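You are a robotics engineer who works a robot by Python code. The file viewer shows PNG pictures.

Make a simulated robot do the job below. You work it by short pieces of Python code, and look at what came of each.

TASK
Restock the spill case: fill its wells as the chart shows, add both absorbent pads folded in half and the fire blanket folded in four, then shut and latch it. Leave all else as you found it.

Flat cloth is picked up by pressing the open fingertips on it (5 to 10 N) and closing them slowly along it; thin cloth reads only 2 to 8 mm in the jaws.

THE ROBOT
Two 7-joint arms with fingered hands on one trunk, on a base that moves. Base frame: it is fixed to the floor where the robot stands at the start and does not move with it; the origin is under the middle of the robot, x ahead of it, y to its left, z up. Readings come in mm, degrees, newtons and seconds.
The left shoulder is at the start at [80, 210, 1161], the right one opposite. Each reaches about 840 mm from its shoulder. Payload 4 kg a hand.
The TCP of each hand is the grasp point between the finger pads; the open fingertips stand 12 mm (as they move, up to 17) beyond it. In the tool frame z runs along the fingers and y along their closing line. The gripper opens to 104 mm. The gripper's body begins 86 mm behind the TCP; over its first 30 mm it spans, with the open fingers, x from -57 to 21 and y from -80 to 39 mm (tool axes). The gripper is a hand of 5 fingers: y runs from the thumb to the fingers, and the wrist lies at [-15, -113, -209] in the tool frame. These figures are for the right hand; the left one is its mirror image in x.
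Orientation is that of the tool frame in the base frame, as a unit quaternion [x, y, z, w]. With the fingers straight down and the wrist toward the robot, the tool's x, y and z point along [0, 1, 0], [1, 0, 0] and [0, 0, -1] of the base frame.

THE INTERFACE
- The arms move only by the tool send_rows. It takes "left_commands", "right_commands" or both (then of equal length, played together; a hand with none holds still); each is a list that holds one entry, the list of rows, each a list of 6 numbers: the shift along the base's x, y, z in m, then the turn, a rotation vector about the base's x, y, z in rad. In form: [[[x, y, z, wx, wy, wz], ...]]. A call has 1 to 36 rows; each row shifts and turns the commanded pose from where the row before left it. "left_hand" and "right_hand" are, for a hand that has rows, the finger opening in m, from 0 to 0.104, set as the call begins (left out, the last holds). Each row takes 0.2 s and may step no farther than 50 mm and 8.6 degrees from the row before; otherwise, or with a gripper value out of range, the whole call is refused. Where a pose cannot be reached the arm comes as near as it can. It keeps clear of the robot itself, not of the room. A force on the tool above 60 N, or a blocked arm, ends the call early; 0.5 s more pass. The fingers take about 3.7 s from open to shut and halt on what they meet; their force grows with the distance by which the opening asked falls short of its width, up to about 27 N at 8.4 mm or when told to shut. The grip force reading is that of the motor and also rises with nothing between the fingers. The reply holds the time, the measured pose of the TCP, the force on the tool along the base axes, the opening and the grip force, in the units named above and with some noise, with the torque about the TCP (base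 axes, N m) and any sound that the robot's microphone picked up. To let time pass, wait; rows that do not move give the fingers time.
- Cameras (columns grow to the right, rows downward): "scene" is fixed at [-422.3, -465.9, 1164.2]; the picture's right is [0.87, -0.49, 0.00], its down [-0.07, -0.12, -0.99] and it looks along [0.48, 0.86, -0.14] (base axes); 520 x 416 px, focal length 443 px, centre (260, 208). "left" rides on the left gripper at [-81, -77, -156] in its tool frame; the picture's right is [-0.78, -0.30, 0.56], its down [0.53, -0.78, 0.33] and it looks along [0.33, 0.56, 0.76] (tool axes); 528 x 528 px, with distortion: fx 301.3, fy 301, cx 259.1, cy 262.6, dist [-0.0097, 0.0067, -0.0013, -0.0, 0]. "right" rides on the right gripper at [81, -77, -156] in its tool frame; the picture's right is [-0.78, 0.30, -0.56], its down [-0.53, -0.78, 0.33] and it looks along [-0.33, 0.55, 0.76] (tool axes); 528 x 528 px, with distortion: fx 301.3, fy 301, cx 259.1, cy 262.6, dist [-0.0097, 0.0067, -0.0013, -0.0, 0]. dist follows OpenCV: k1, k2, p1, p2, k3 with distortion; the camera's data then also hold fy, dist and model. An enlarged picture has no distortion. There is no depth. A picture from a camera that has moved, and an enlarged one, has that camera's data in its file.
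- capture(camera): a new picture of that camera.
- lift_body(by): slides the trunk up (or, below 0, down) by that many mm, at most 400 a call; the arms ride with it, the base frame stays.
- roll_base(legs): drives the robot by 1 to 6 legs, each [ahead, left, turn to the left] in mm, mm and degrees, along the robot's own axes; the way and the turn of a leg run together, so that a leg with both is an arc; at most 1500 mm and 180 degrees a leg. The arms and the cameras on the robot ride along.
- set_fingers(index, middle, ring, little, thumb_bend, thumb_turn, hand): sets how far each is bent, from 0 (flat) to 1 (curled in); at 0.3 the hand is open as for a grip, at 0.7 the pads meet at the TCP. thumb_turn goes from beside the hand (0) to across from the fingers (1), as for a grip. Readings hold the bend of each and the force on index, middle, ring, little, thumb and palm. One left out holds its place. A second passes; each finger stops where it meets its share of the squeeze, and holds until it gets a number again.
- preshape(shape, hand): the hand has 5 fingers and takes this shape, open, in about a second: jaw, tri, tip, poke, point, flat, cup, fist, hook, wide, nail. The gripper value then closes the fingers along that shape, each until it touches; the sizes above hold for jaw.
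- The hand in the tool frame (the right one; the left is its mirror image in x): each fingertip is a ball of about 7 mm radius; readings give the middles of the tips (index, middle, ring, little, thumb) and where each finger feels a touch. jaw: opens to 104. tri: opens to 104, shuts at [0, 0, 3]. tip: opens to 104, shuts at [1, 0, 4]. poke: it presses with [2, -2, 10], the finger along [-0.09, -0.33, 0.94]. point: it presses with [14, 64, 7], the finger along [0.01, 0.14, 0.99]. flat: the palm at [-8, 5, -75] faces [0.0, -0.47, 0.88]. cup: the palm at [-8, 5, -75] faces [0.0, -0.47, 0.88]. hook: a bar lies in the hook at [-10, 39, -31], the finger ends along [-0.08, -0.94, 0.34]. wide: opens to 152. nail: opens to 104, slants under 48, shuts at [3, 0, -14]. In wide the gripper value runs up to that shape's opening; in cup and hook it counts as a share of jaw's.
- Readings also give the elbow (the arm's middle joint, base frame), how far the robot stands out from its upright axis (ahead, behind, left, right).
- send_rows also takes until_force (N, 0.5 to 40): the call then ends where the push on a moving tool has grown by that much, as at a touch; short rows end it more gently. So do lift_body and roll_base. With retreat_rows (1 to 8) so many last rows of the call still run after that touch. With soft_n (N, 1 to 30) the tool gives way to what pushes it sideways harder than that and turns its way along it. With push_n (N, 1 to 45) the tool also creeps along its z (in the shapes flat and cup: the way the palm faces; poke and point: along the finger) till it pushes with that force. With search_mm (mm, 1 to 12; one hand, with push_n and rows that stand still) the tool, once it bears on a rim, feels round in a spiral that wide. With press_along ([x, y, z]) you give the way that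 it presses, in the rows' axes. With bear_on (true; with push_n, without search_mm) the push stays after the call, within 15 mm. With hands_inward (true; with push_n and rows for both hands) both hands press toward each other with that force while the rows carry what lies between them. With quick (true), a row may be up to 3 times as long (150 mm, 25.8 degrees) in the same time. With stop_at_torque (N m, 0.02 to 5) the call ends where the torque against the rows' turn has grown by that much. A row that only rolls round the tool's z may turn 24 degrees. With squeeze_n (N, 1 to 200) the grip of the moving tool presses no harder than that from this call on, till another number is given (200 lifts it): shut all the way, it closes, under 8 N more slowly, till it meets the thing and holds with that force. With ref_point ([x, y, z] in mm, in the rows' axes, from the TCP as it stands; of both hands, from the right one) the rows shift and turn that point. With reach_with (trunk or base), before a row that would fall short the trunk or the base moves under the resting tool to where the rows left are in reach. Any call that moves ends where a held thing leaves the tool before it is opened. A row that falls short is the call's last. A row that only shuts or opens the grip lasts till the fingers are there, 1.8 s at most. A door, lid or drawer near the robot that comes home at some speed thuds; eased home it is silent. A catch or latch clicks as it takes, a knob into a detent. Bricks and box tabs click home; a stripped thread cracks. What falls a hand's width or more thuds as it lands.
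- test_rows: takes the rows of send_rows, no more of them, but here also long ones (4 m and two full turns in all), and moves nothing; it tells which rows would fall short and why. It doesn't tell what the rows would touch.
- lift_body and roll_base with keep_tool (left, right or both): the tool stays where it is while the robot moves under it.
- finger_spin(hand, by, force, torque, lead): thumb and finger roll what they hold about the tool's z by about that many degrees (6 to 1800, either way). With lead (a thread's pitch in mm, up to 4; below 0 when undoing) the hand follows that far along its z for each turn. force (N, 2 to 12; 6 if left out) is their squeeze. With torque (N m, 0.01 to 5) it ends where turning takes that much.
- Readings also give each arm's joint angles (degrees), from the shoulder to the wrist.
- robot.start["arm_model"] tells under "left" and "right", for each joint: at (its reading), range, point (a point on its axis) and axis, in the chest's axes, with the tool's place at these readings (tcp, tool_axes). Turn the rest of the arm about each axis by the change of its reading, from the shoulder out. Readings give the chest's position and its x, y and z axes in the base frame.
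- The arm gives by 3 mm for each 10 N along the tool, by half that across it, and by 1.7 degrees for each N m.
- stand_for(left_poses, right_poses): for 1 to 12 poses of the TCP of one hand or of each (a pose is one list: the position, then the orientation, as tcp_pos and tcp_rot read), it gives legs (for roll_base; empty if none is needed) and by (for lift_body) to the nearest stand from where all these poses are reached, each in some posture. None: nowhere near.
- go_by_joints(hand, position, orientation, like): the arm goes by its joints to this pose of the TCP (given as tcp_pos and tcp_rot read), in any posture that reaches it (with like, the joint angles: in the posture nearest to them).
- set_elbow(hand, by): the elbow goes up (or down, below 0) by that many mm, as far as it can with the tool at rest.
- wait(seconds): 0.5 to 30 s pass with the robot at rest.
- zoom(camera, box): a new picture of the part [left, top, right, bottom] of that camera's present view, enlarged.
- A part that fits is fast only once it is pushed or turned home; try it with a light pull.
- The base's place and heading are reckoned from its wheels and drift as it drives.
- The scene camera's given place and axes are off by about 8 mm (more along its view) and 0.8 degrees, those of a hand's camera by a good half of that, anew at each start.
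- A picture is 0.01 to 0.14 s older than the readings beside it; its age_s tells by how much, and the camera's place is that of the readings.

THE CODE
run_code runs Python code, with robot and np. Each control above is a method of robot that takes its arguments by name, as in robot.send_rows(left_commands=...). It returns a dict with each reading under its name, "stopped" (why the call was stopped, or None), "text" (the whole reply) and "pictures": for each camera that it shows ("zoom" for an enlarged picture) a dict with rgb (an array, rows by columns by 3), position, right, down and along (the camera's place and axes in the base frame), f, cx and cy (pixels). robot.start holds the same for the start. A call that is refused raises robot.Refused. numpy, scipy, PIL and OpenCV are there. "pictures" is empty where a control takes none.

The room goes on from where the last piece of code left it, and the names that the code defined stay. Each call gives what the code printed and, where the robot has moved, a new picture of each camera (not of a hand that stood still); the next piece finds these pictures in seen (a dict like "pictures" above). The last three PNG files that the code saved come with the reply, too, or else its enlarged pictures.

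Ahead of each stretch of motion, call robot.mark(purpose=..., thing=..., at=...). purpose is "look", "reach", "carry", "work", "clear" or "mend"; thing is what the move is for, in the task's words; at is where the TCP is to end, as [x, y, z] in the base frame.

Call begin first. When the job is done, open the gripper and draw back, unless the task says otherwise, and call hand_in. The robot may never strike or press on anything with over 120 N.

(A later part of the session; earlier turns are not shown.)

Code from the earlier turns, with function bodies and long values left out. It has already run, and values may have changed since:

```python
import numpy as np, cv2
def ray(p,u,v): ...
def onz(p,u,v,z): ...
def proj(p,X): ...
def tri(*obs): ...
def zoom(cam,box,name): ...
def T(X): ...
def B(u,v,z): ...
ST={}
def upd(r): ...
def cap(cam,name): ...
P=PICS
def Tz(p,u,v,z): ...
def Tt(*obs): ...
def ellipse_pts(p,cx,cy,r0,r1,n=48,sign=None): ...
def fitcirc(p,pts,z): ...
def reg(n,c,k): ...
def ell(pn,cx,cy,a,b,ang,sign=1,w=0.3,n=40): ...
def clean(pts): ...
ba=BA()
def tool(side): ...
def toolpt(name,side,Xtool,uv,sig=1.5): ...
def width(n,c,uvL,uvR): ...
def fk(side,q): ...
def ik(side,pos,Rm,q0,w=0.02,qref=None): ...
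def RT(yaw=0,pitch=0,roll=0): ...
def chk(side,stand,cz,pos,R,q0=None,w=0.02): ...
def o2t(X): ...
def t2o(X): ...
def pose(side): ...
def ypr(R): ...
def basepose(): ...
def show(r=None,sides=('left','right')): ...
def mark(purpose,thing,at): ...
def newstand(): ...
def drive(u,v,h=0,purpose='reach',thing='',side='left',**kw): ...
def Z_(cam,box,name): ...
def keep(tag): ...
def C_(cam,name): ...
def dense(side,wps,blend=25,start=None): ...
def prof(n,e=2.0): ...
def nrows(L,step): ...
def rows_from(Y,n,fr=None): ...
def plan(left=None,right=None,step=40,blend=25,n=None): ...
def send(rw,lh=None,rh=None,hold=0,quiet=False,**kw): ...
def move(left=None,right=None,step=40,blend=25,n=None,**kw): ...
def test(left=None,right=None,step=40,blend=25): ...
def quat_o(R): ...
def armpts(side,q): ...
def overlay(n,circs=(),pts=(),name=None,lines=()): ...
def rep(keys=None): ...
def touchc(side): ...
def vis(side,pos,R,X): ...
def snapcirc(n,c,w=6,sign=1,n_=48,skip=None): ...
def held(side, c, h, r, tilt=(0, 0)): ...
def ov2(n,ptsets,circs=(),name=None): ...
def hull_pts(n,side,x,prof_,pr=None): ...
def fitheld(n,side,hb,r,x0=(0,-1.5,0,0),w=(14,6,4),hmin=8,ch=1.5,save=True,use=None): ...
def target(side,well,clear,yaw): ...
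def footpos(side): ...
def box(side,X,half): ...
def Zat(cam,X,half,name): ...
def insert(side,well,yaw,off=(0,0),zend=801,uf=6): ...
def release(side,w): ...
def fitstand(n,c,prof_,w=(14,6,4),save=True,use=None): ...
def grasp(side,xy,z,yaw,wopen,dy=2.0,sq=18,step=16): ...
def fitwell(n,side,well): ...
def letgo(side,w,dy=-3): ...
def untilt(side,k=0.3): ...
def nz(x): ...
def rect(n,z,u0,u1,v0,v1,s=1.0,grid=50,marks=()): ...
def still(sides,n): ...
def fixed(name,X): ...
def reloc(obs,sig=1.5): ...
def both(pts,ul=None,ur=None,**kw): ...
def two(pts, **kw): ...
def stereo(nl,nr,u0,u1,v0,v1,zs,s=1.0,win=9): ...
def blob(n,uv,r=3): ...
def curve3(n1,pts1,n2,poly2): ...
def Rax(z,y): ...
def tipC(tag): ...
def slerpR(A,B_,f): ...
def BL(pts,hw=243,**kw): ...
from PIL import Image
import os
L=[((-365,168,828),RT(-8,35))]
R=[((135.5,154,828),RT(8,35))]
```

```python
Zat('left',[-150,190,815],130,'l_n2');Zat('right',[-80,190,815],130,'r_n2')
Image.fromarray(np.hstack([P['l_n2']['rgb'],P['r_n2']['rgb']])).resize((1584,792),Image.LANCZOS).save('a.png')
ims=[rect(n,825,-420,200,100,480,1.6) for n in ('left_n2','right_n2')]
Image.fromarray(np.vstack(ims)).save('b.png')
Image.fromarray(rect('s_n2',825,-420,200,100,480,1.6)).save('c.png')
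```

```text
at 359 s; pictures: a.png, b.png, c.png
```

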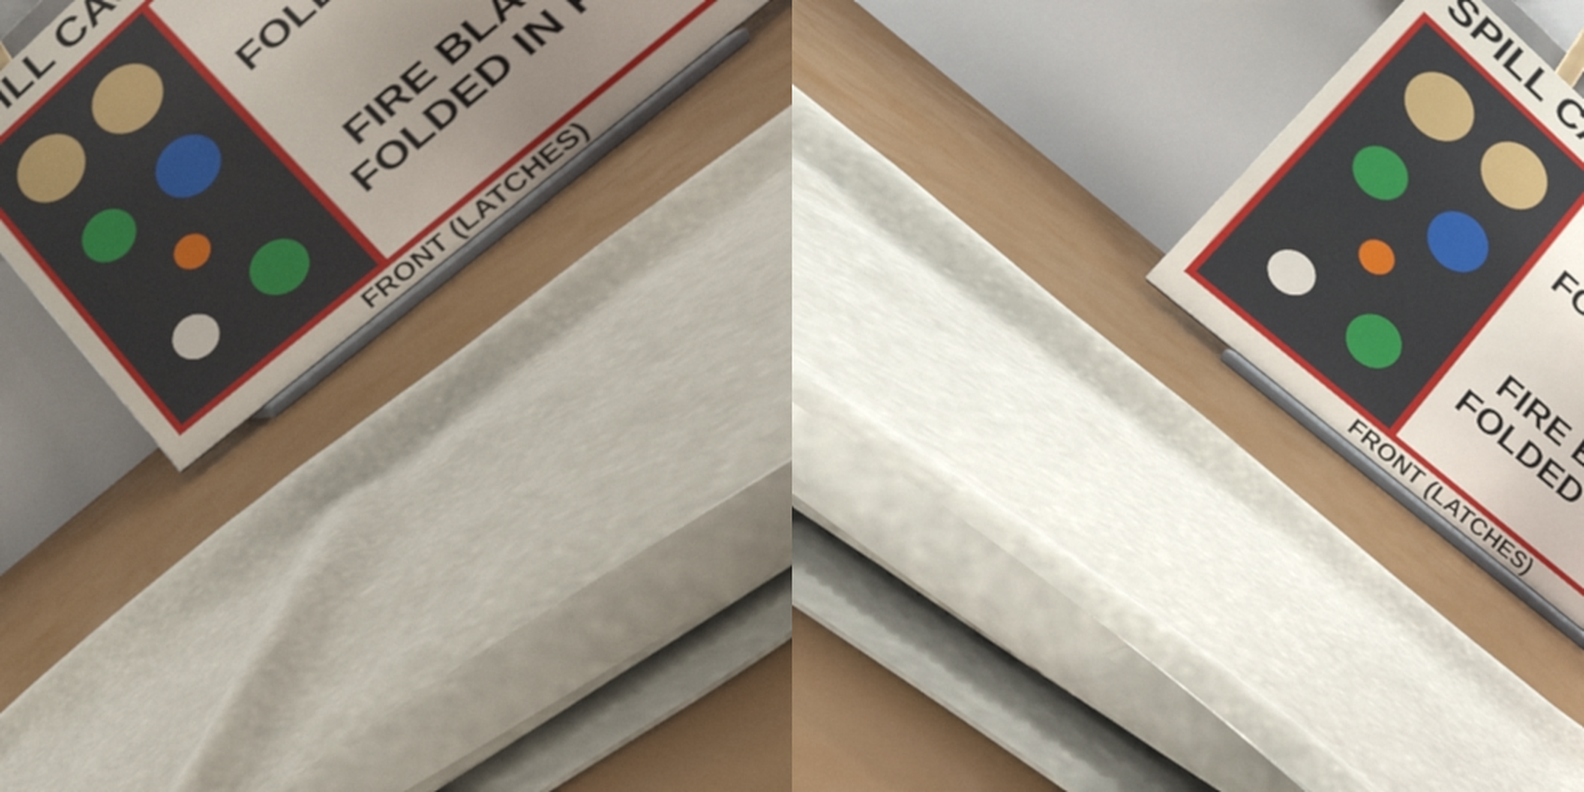

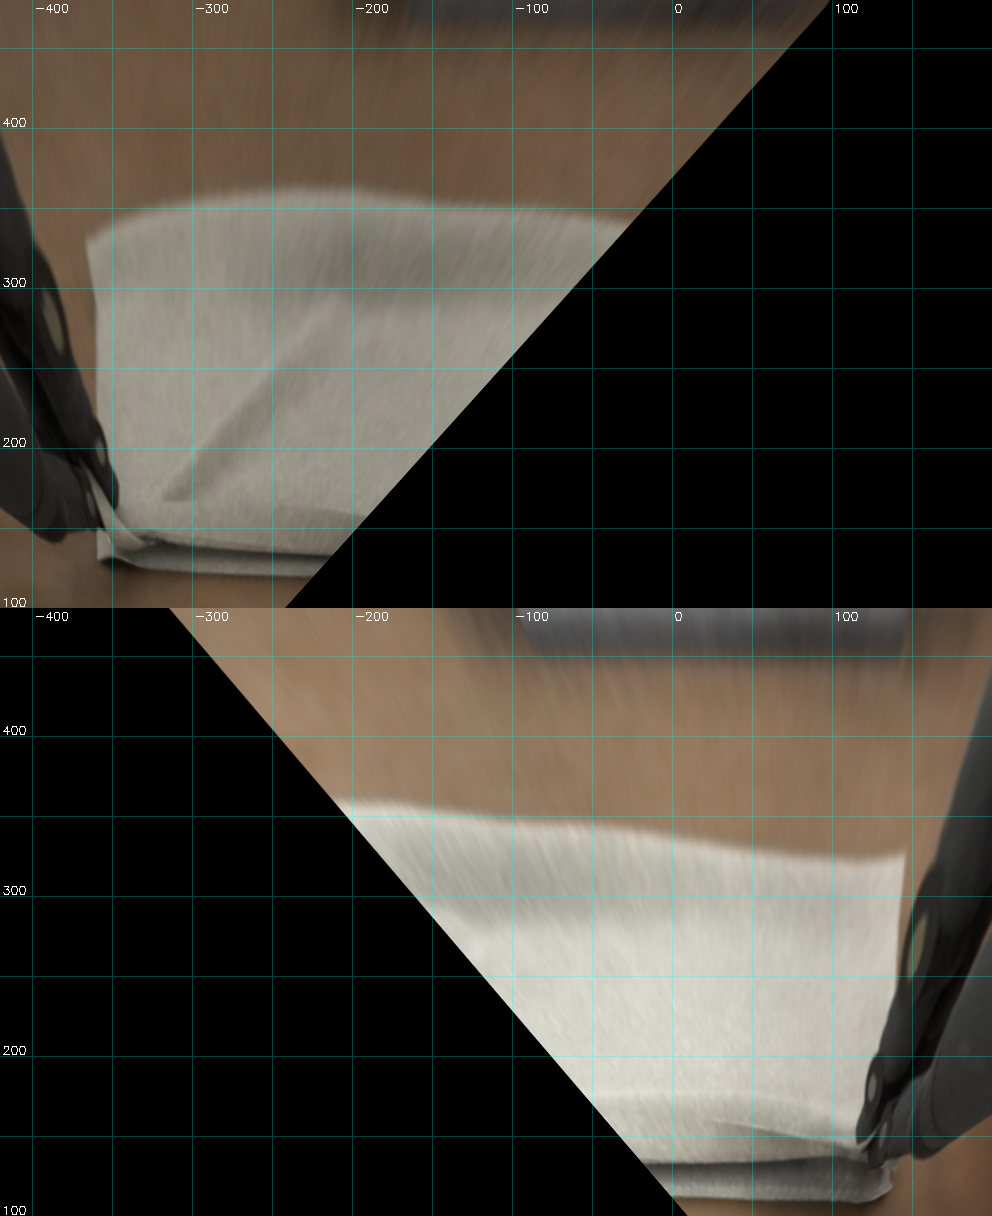

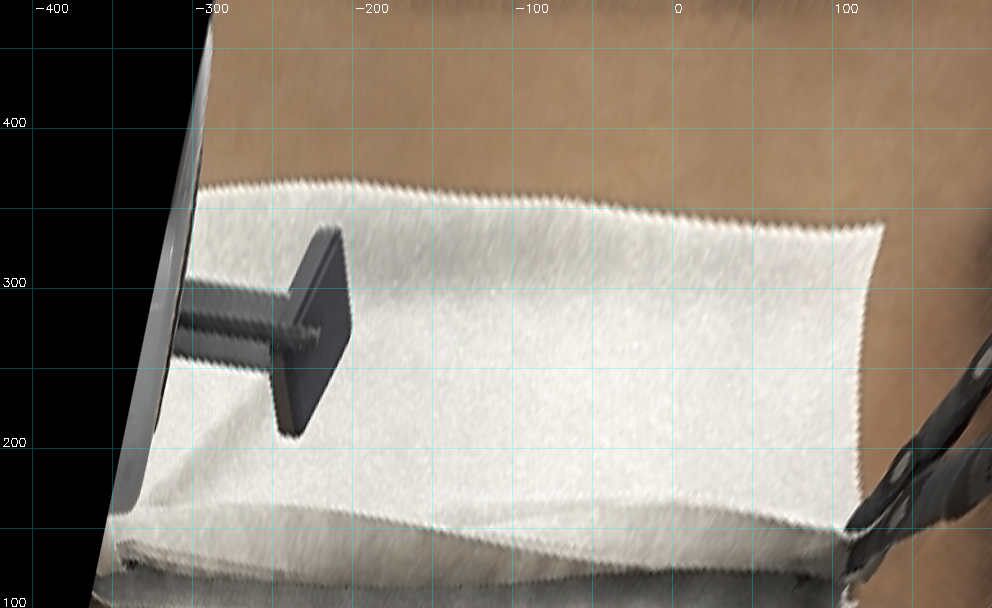

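```python
L=[((-365,150,850),RT(-8,33)),((-340,150,980),RT(-25,10))];R=[((135,136,850),RT(8,33)),((110,130,980),RT(25,10))]
test(left=L,right=R,step=25)
```

```text
9 rows: every row is in reach
left fingertips at the last pose, as now bent (base frame): [[-425.0, 399.0, 975.0], [-448.0, 394.0, 977.0], [-465.0, 387.0, 1043.0], [-477.0, 387.0, 1048.0], [-436.0, 395.0, 978.0]]
right fingertips at the last pose, as now bent (base frame): [[0.0, 475.0, 976.0], [13.0, 489.0, 976.0], [38.0, 483.0, 1044.0], [48.0, 489.0, 1048.0], [11.0, 477.0, 975.0]]
at 359 s; pictures: scene
```

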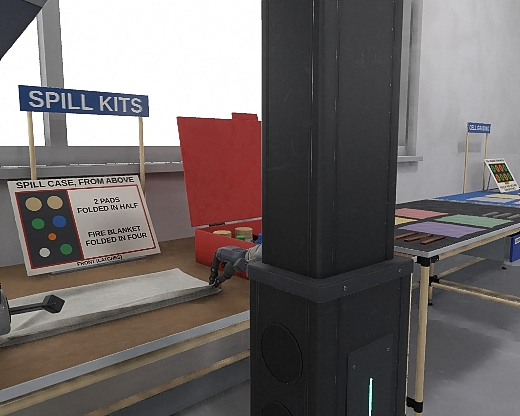

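```python
mark('clear','fire blanket',(-340,140,980))
send(still(('left','right'),1),lh=32,rh=32,quiet=True)
L=[((-365,130,840),RT(-8,33)),((-340,140,980),RT(-25,10))];R=[((135,116,840),RT(8,33)),((110,120,980),RT(25,10))]
r=move(left=L,right=R,step=22,blend=20)
Zat('scene',[-120,230,820],130,'s_n3')
C_('left','left_n3');C_('right','right_n3')
ims=[rect(n,806,-420,200,90,470,1.6) for n in ('left_n3','right_n3')]
Image.fromarray(np.vstack(ims)).save('a.png')
Image.fromarray(P['s_n3']['rgb']).resize((1040,832),Image.LANCZOS).save('b.png')
```

```text
stopped: None
  >> ["left joints allow a turn about the tool's z of: [10.0, -10.0]", "right joints allow a turn about the tool's z of: [120.0, -190.0]"]
t 363.4 base [-117.1 -312.5   -1.1] chest z 1461.6
left [-342.3  140.6  979.4] ypr [-24.9  10.3   0. ] F [-0.5 -0.4  0.1] w 31.9 gf 0.0 ff [0.1, 0.0, 0.1, 0.0, 0.0, 0.1]
    q [97.6, 39.3, -119.3, 91.8, 46.1, -26.6, -14.5] elbow [-520.7 -263.7 1235.9]
right [110.9 120.7 981.3] ypr [25.  10.1  0.1] F [-0.5 -0.8 -0.5] w 32.3 gf 0.1 ff [0.1, 0.0, 0.0, 0.0, 0.0, 0.0]
    q [37.9, -7.2, -14.4, 93.4, 39.1, -59.1, -62.7] elbow [  61.3 -281.4 1166. ]
at 363 s; pictures: scene, right, left, right_n3.png, a.png, b.png
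```

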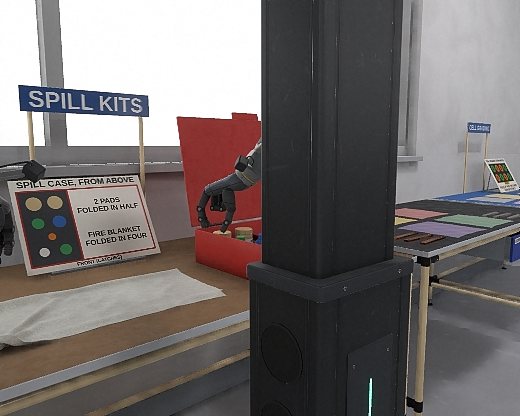

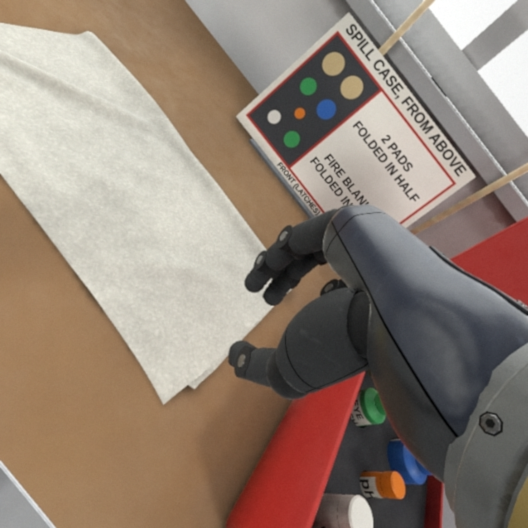

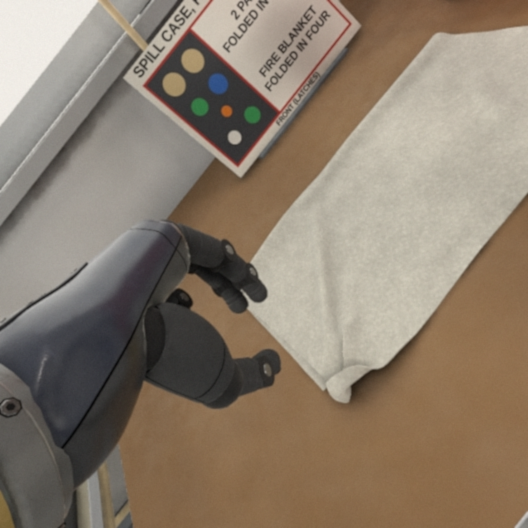

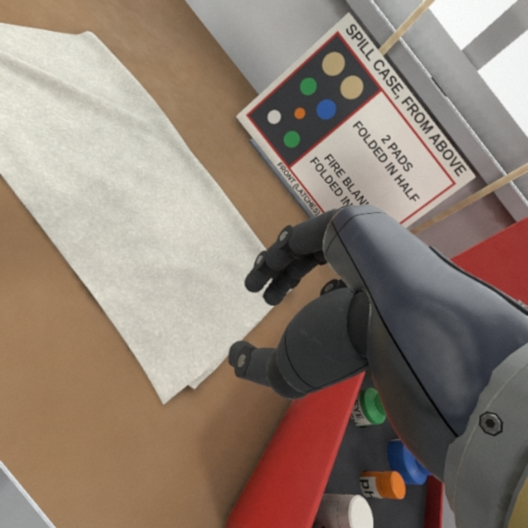

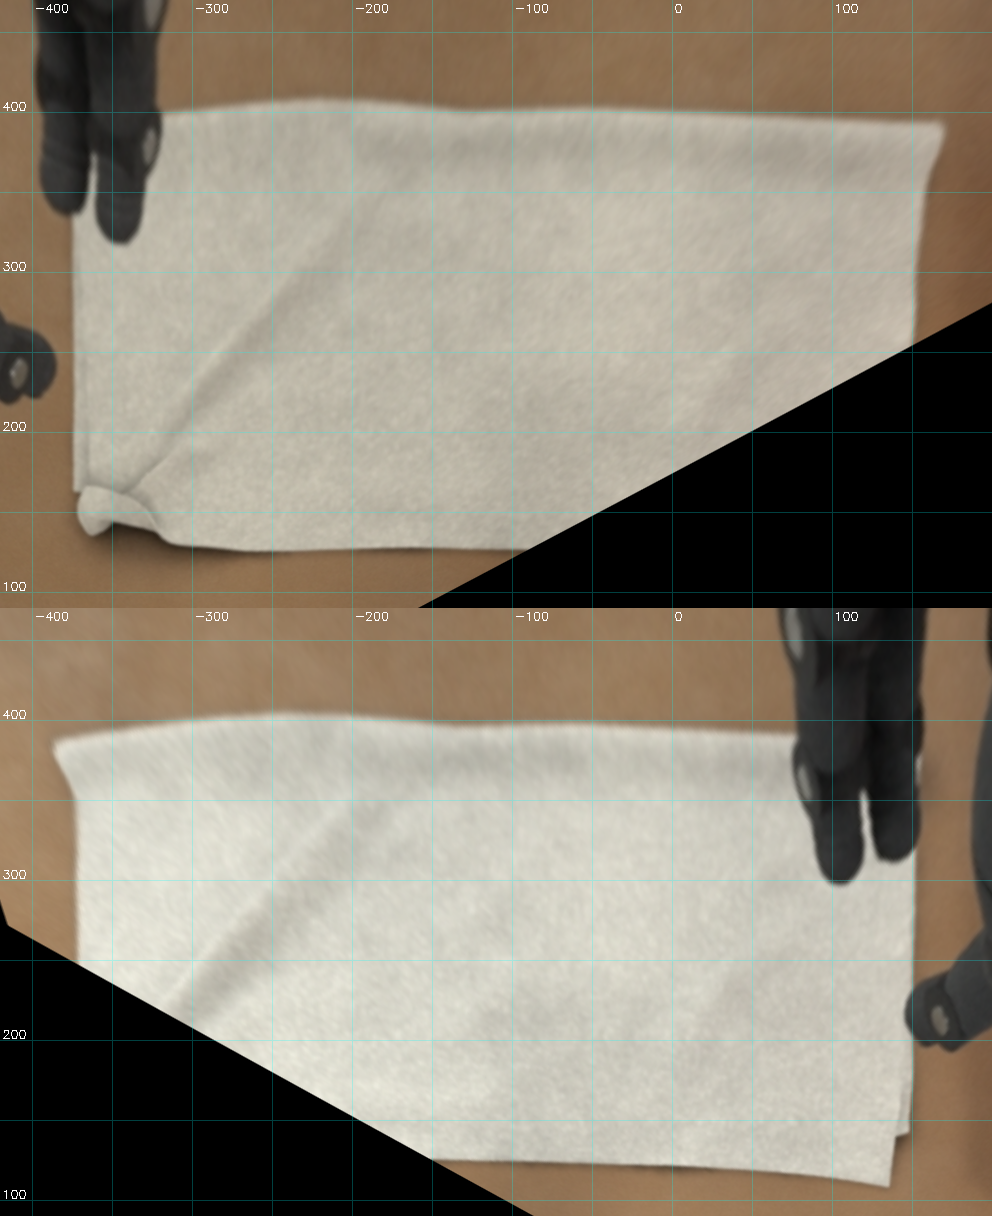

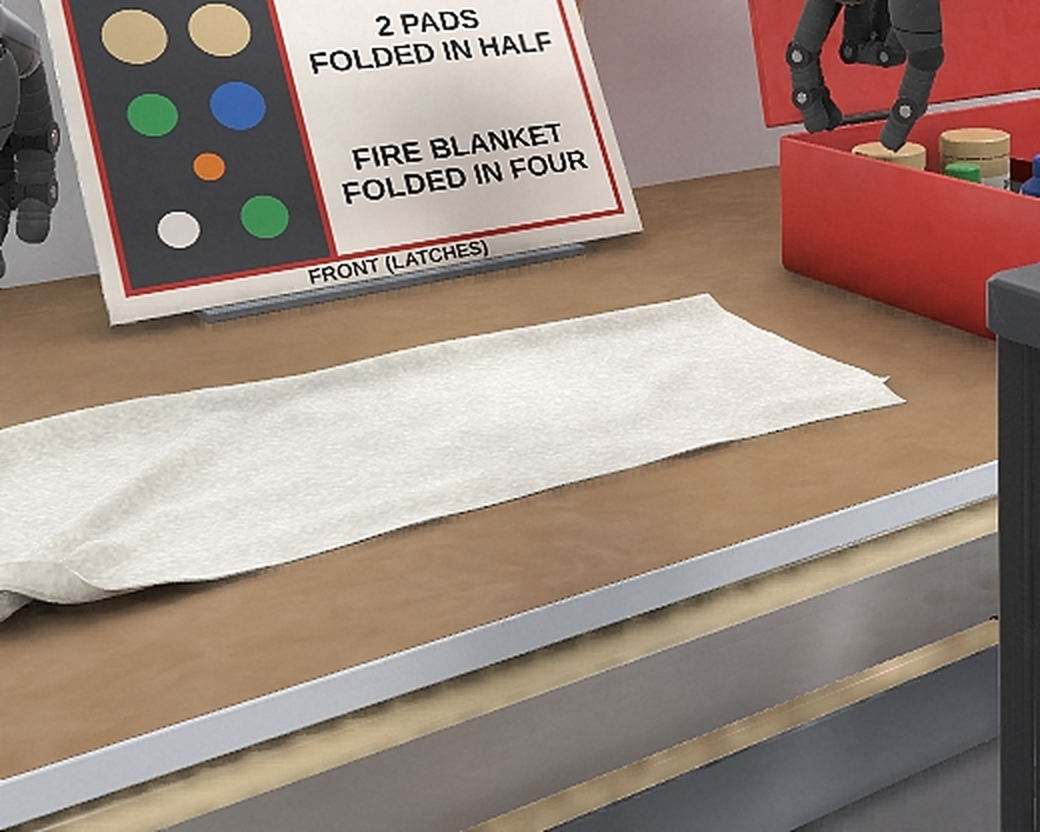

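```python
Zat('left',[-350,150,810],50,'l_n3');Zat('scene',[-350,150,810],35,'s_n4');Zat('right',[140,130,805],60,'r_n3')
Image.fromarray(P['l_n3']['rgb']).resize((900,900),Image.LANCZOS).save('a.png')
Image.fromarray(P['s_n4']['rgb']).resize((1040,832),Image.LANCZOS).save('b.png')
Image.fromarray(P['r_n3']['rgb']).resize((900,900),Image.LANCZOS).save('c.png')
```

```text
at 363 s; pictures: a.png, b.png, c.png
```

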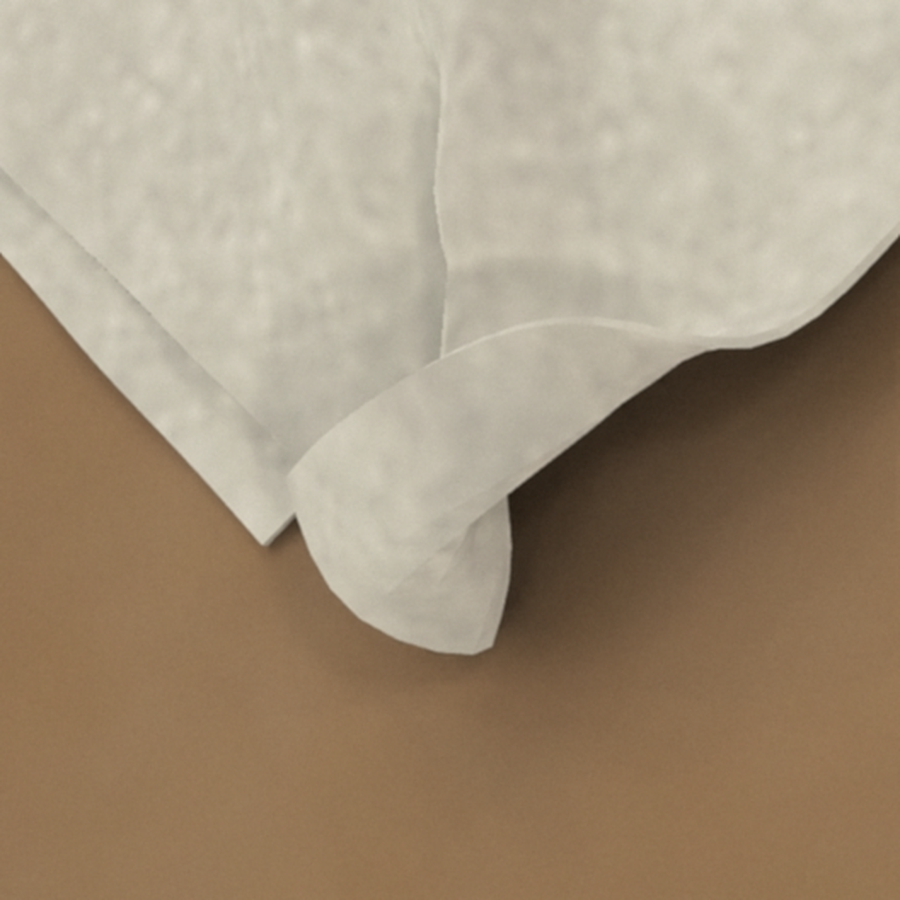

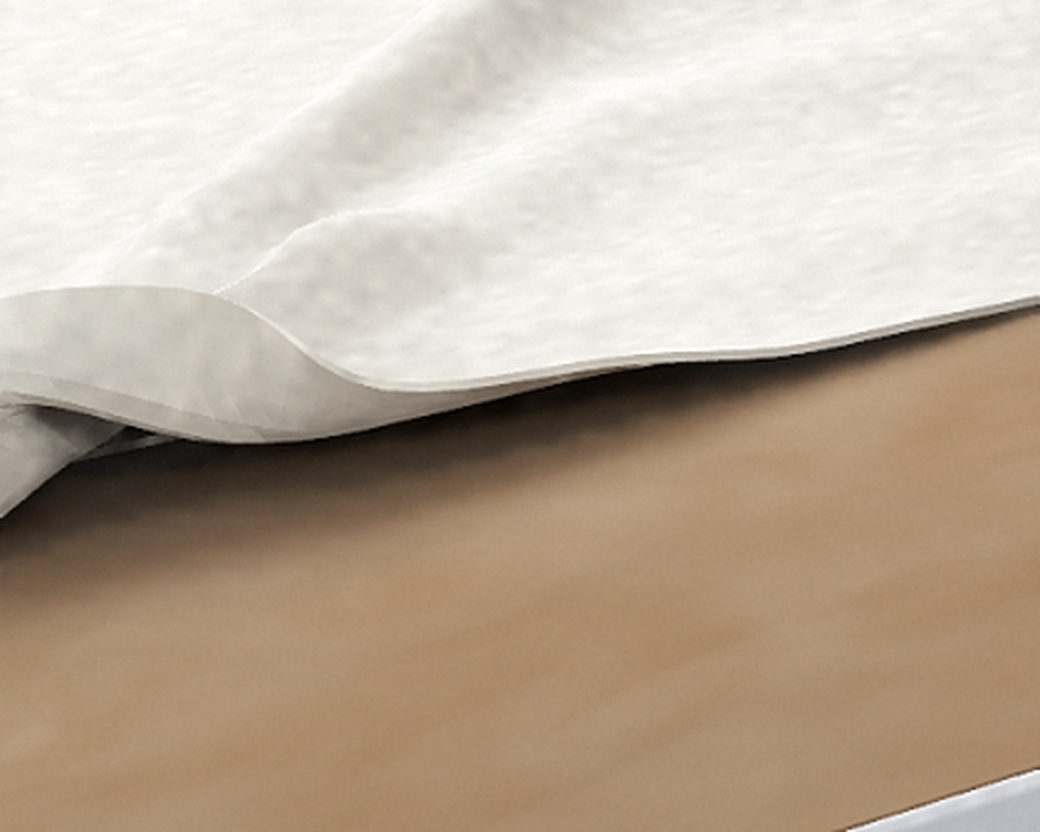

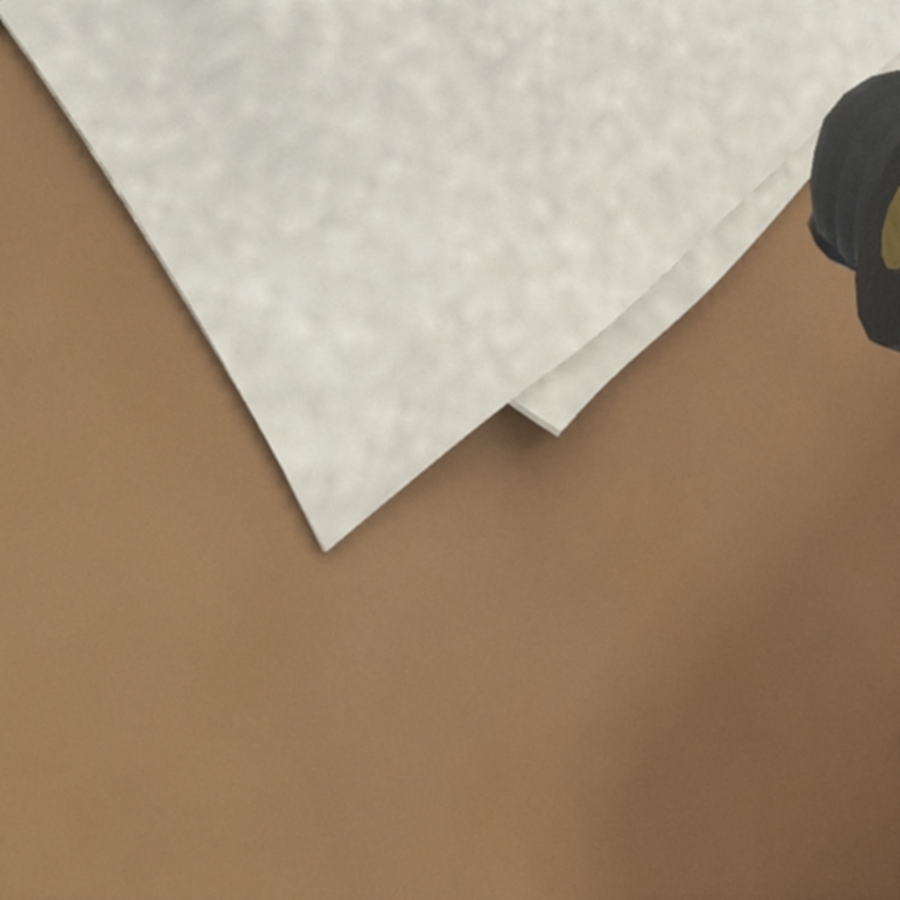

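```python
print({k:ST[k] for k in ST if 'stand' in k or 'out' in k})
print('fold corners',ba.onz('left_n3',[(437,33)],812),ba.onz('right_n3',[(90,31)],812))
print(ba.tri(('left_n3',437,33),('s_n3',710/2,294/2)))
qL=[0,40,30,90,-30,-60,-30];qR=[0,40,-30,90,30,-60,30]
for bv in (-140,-180,-220):
  for cz in (1260,1340,1400):
    out=[]
    for z in (812,1000,1200):
        a=chk('left',(-117,bv,0),cz,(-108,358,z),RT(-90,0),qL);b=chk('right',(-117,bv,0),cz,(-112,185,z),RT(90,0),qR)
        out.append('z%d L e%.0f m%.0f R e%.0f m%.0f'%(z,a[1],a[2],b[1],b[2]))
    print(bv,cz,' | '.join(out))
a=chk('left',(-117,-180,0),1300,(-108,358,812),RT(-90,0),qL);b=chk('right',(-117,-180,0),1300,(-112,185,812),RT(90,0),qR);print(a,b)
```

```text
{'stands out': [500.0, 270.0, 480.0, 360.0], "left joints allow a turn about the tool's z of": [10.0, -10.0], "right joints allow a turn about the tool's z of": [120.0, -190.0], 'left hand out of reach, approached as far as the arm can': 'row 5 (row 5: joint 4 at its end (1 is at the shoulder); short by 14.0 mm and 2.0 degrees)'}
fold corners [159.1 381.5 812. ] [-377.7  376.7  812. ]
(array([159.7, 382.9, 809.8]), [1.6, 1.6])
-140 1260 z812 L e0 m32 R e0 m30 | z1000 L e0 m11 R e0 m30 | z1200 L e0 m11 R e0 m30
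-140 1340 z812 L e0 m39 R e0 m43 | z1000 L e0 m18 R e0 m36 | z1200 L e0 m9 R e0 m31
-140 1400 z812 L e0 m17 R e0 m52 | z1000 L e0 m25 R e0 m30 | z1200 L e0 m15 R e0 m29
-180 1260 z812 L e0 m36 R e0 m40 | z1000 L e0 m17 R e0 m32 | z1200 L e0 m10 R e0 m29
-180 1340 z812 L e0 m21 R e0 m46 | z1000 L e0 m26 R e0 m34 | z1200 L e0 m14 R e0 m36
-180 1400 z812 L e11 m0 R e0 m57 | z1000 L e0 m29 R e0 m44 | z1200 L e0 m15 R e0 m31
-220 1260 z812 L e0 m24 R e0 m41 | z1000 L e0 m21 R e0 m34 | z1200 L e0 m11 R e0 m23
-220 1340 z812 L e10 m0 R e0 m51 | z1000 L e0 m27 R e0 m37 | z1200 L e0 m14 R e0 m34
-220 1400 z812 L e34 m0 R e0 m52 | z1000 L e0 m34 R e0 m40 | z1200 L e0 m17 R e0 m37
(array([-10.8,  42.2,  -4.8,  35.6,  41.3, -72.1, -86.6]), np.float64(0.0013409402996353156), np.float64(33.61892071414843), array([-292.5,   81.5, 1065.2])) (array([ 39.5,  13.7, -68.9,  83.8,  46.5, -72.4, -67. ]), np.float64(0.003570752325234729), np.float64(42.57821022075272), array([ 149.2,  -64.3, 1006.9]))
at 363 s; pictures: none, as the robot has not moved
```

```python
L=[((-110,216,1080),RT(-91,0))];R=[((-115,43,1080),RT(89,0))]
test(left=L,right=R,step=35)
for s,w,q0 in (('left',L,qL),('right',R,qR)):
    print(chk(s,basepose(),1461,w[0][0],w[0][1],q0)); print(chk(s,basepose(),1461,w[0][0],w[0][1],ST[s+'_joint angles']))
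```

```text
12 rows: every row is in reach
left fingertips at the last pose, as now bent (base frame): [[-202.0, 509.0, 1076.0], [-205.0, 527.0, 1076.0], [-237.0, 536.0, 1136.0], [-242.0, 548.0, 1142.0], [-249.0, 509.0, 1077.0]]
right fingertips at the last pose, as now bent (base frame): [[-212.0, 329.0, 1075.0], [-216.0, 347.0, 1075.0], [-190.0, 369.0, 1134.0], [-192.0, 380.0, 1141.0], [-168.0, 348.0, 1076.0]]
(array([-10. ,  40.4,  -2.4,  59. ,  37.7, -90.3, -74.6]), np.float64(0.010115577315022974), np.float64(24.67814231790537), array([-290.5,  -54.6, 1220.4]))
(array([ 17.9,  55.4, -68.3,  59. ,  82.1, -68.3, -61.8]), np.float64(0.00024035662198819096), np.float64(46.67777106333641), array([-412.1,   -3.7, 1285.6]))
(array([ 42.3,  37.7, -88. , 100.5,  61.3, -70.3, -39.6]), np.float64(0.011951900618338647), np.float64(44.66716605655739), array([ 235.8, -119.7, 1223.4]))
(array([ 31.9,  18.9, -62.4, 100.5,  47.4, -86.1, -51.1]), np.float64(0.013163945713595488), np.float64(28.876916680775253), array([ 158.5, -174.1, 1174.3]))
at 363 s; pictures: scene
```

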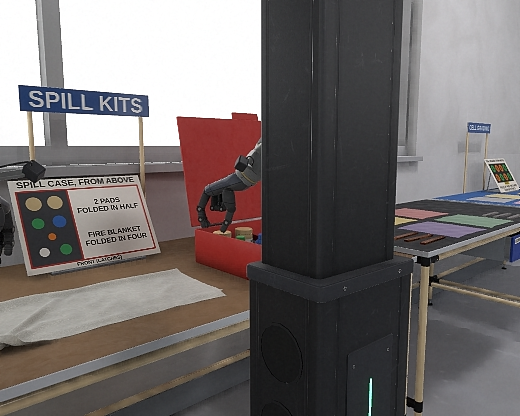

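```python
mark('reach','fire blanket',(-108,358,930))
r=move(left=L,right=R,step=35,lh=54,rh=54)
r=drive(-117,-170,-1.1,'reach','fire blanket');print(r['stopped'])
mark('reach','fire blanket',(-108,358,930))
r=robot.lift_body(by=-150);show(r)
C_('left','left_n5');C_('right','right_n5');Zat('scene',[-120,250,850],150,'s_n5')
ims=[rect(n,806,-420,200,90,470,1.4) for n in ('left_n5','right_n5')]
Image.fromarray(np.vstack(ims)).save('a.png')
Image.fromarray(P['s_n5']['rgb']).resize((1040,832),Image.LANCZOS).save('b.png')
```

```text
stopped: None
  >> ["left joints allow a turn about the tool's z of: [60.0, -200.0]", "right joints allow a turn about the tool's z of: [130.0, -170.0]"]
t 366.3 base [-117.1 -312.5   -1.1] chest z 1460.6
left [-109.4  216.2 1080.2] ypr [-91.3   0.1  -0.2] F [ 0.9  1.5 -0.4] w 52.4 gf 0.1 ff [0.1, 0.1, 0.0, 0.0, 0.0, 0.0]
    q [20.9, 63.9, -85.2, 60.7, 96.9, -59.5, -60.6] elbow [-435.2   21.4 1327. ]
right [-115.3   42.3 1079.7] ypr [89.1 -0.2  0. ] F [ 0.1 -0.4 -0.5] w 52.4 gf 0.0 ff [0.0, 0.2, 0.0, 0.0, 0.0, 0.0]
    q [11.3, 11.5, -35.3, 101.9, 39.9, -92.6, -57.5] elbow [ 114.4 -194.1 1163. ]
None
stopped: None
t 370.8 base [-115.8 -171.4   -1.4] chest z 1310.8
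left [-109.2  357.6  931.1] ypr [-91.1   0.2  -0.1] F [0.1 1.2 0.2] w 52.4 gf 0.1 ff [0.1, 0.0, 0.1, 0.0, 0.0, 0.0]
    q [20.9, 64.0, -85.3, 60.7, 97.0, -59.4, -60.5] elbow [-435.2  163.  1178. ]
right [-115.   184.   930.3] ypr [89.1  0.   0. ] F [-1.1 -0.  -0.1] w 52.4 gf 0.2 ff [0.0, 0.0, 0.1, 0.0, 0.0, 0.0]
    q [11.1, 11.5, -34.9, 101.8, 39.9, -92.6, -57.5] elbow [ 114.3  -52.5 1014. ]
at 371 s; pictures: scene, right, left, s_n5.png, a.png, b.png
```

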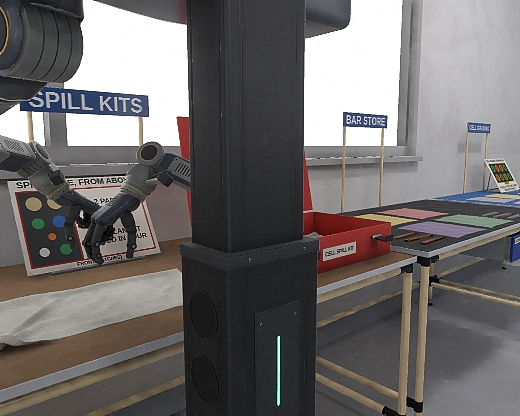

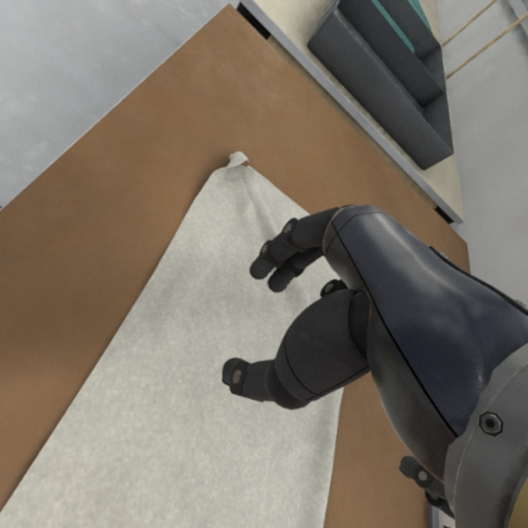

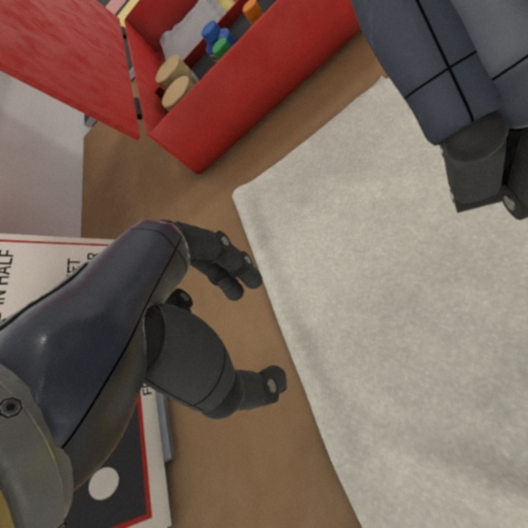

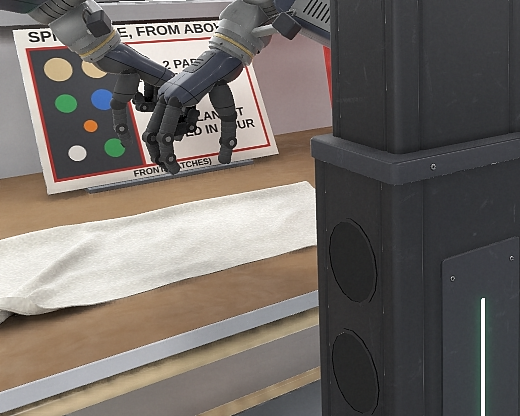

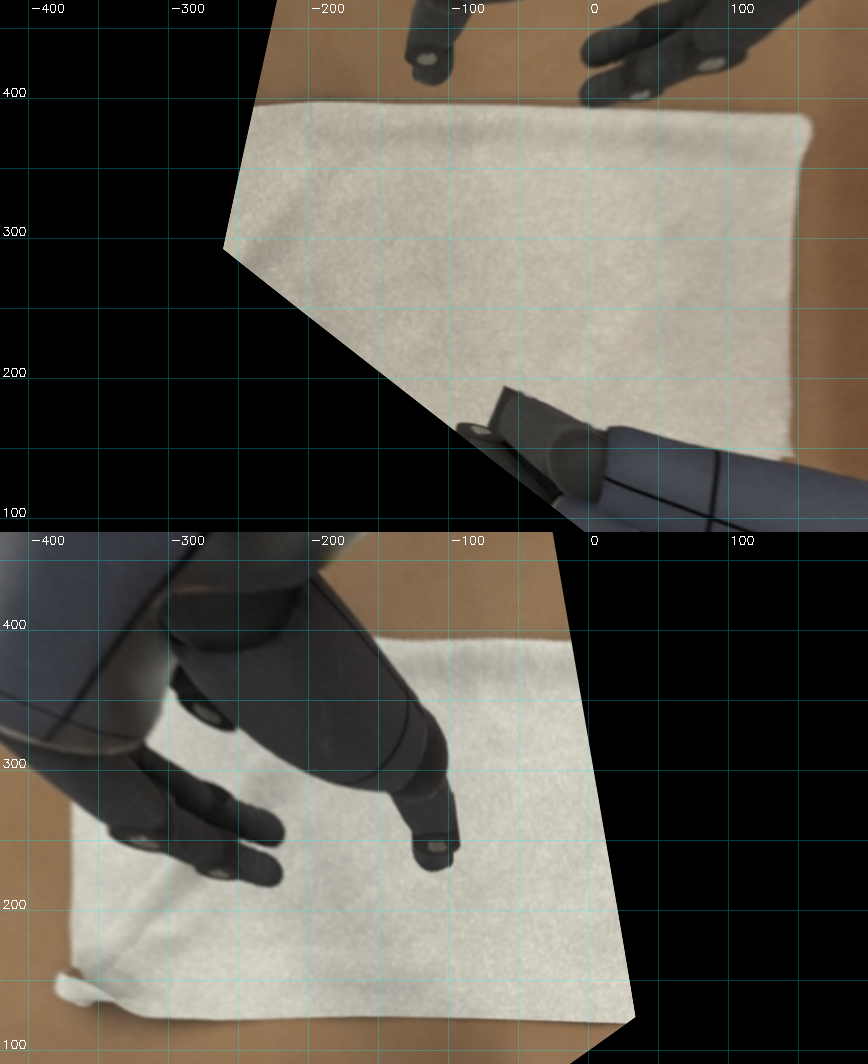

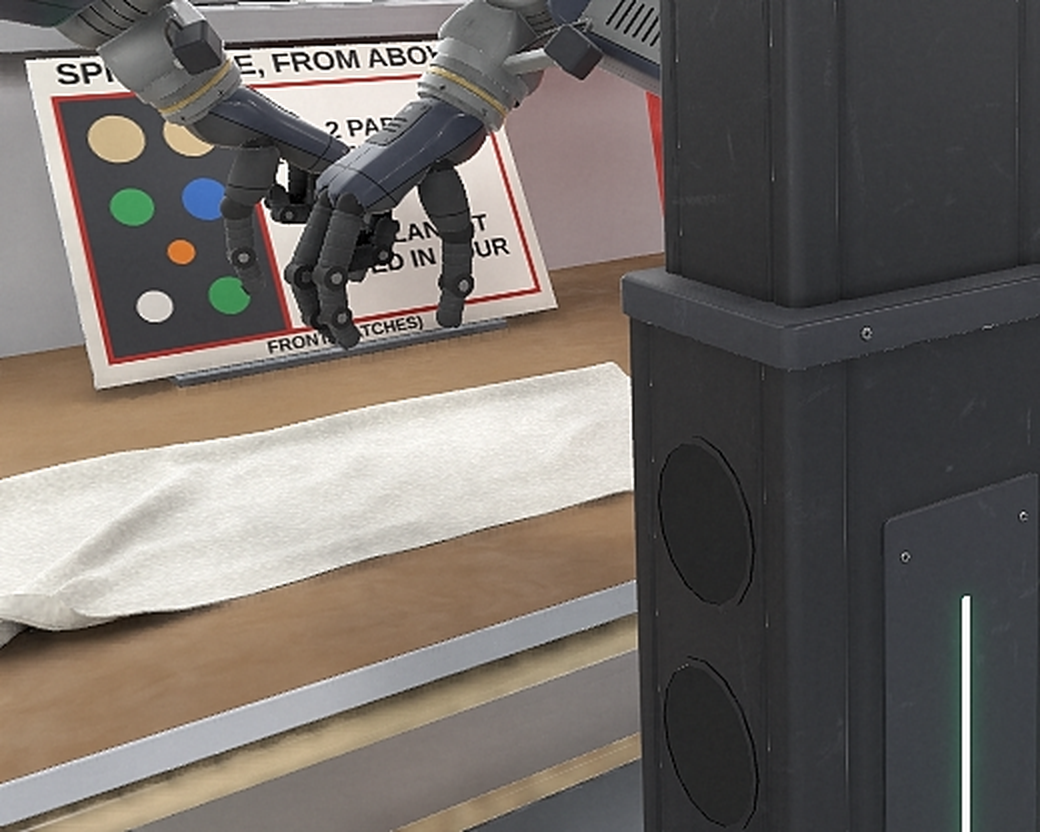

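```python
L=[((-110.5,358,820),RT(-91,0))];R=[((-113.5,179,820),RT(89,0))]
test(left=L,right=R,step=30)
mark('reach','fire blanket',L[0][0])
r=move(left=L,right=R,step=28)
if not r['stopped']:
    S=('left','right')
    mark('work','fire blanket',(-110.5,358,814))
    r=send(still(S,6),push_n=7)
    r=send(still(S,13),push_n=7,lh=0,rh=0,squeeze_n=25)
Zat('left',pose('left')[0],110,'l_n6');Zat('right',pose('right')[0],110,'r_n6');Zat('scene',[-120,250,830],110,'s_n6')
Image.fromarray(np.hstack([P['l_n6']['rgb'],P['r_n6']['rgb']])).resize((1584,792),Image.LANCZOS).save('a.png')
Image.fromarray(P['s_n6']['rgb']).resize((1040,832),Image.LANCZOS).save('b.png')
```

```text
6 rows: every row is in reach
left fingertips at the last pose, as now bent (base frame): [[-223.0, 650.0, 815.0], [-227.0, 668.0, 815.0], [-271.0, 675.0, 875.0], [-275.0, 686.0, 881.0], [-293.0, 644.0, 816.0]]
right fingertips at the last pose, as now bent (base frame): [[-252.0, 461.0, 815.0], [-256.0, 478.0, 815.0], [-219.0, 502.0, 874.0], [-221.0, 513.0, 881.0], [-187.0, 484.0, 816.0]]
stopped: None
  >> ["left joints allow a turn about the tool's z of: [30.0, -30.0]", "right joints allow a turn about the tool's z of: [100.0, -150.0]"]
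t 372.3 base [-115.8 -171.4   -1.4] chest z 1310.8
left [-110.5  357.9  818.3] ypr [-91.1   0.1  -0.1] F [0.1 1.  0.4] w 52.4 gf 0.0 ff [0.0, 0.0, 0.0, 0.1, 0.0, 0.0]
    q [13.1, 53.7, -82.7, 41.7, 99.0, -53.3, -77.7] elbow [-394.7  147.5 1131. ]
right [-113.1  178.7  819. ] ypr [89.1  0.   0. ] F [-0.5 -0.8  0.5] w 52.4 gf 0.1 ff [0.0, 0.0, 0.1, 0.1, 0.0, 0.0]
    q [12.4, 3.9, -34.1, 86.5, 37.3, -77.1, -72.9] elbow [ 106.3  -91.7 1011. ]
stopped: None
  >> ['left_mean force: [-0.05, 0.75, 4.03]', 'right_mean force: [-0.45, -0.95, 5.06]', "left joints allow a turn about the tool's z of: [20.0, -30.0]", "right joints allow a turn about the tool's z of: [100.0, -150.0]"]
t 374.0 base [-115.8 -171.4   -1.4] chest z 1310.9
left [-109.5  358.2  811.6] ypr [-91.1   0.5  -0.1] F [-0.2 -0.1  7.4] w 53.2 gf 0.1 ff [0.1, 0.0, 0.0, 0.0, 0.0, 0.1]
    q [11.7, 53.1, -81.4, 39.1, 99.8, -53.1, -80.0] elbow [-388.6  147.1 1128. ]
right [-113.4  179.   813.3] ypr [89.1  0.1 -0.2] F [-0.2 -1.1  9.1] w 54.0 gf 0.0 ff [0.0, 0.0, 0.1, 0.0, 0.0, 0.1]
    q [12.3, 4.1, -34.0, 85.1, 37.7, -76.0, -73.9] elbow [ 106.5  -90.7 1011. ]
stopped: None
  >> ['left_mean force: [1.05, 1.32, 7.17]', 'right_mean force: [-0.91, -0.61, 7.03]', "left joints allow a turn about the tool's z of: [20.0, -30.0]", "right joints allow a turn about the tool's z of: [100.0, -150.0]"]
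t 379.4 base [-115.8 -171.4   -1.4] chest z 1310.9
left [-109.6  358.5  813.1] ypr [-91.3   0.2  -0. ] F [1.3 0.9 5.6] w 0.0 gf 25.2 ff [0.1, 0.1, 0.0, 0.1, 0.0, 0.0]
    q [11.9, 53.2, -81.6, 39.7, 99.3, -53.2, -79.3] elbow [-389.6  147.3 1129. ]
right [-113.1  179.7  813.6] ypr [89.1  0.1 -0.2] F [-0.8 -0.4  8.2] w 0.0 gf 24.8 ff [0.0, 0.0, 0.0, 0.0, 0.0, 0.0]
    q [12.2, 4.1, -34.0, 85.2, 37.5, -76.0, -73.7] elbow [ 106.5  -90.7 1011. ]
at 379 s; pictures: scene, right, left, s_n6.png, a.png, b.png
```

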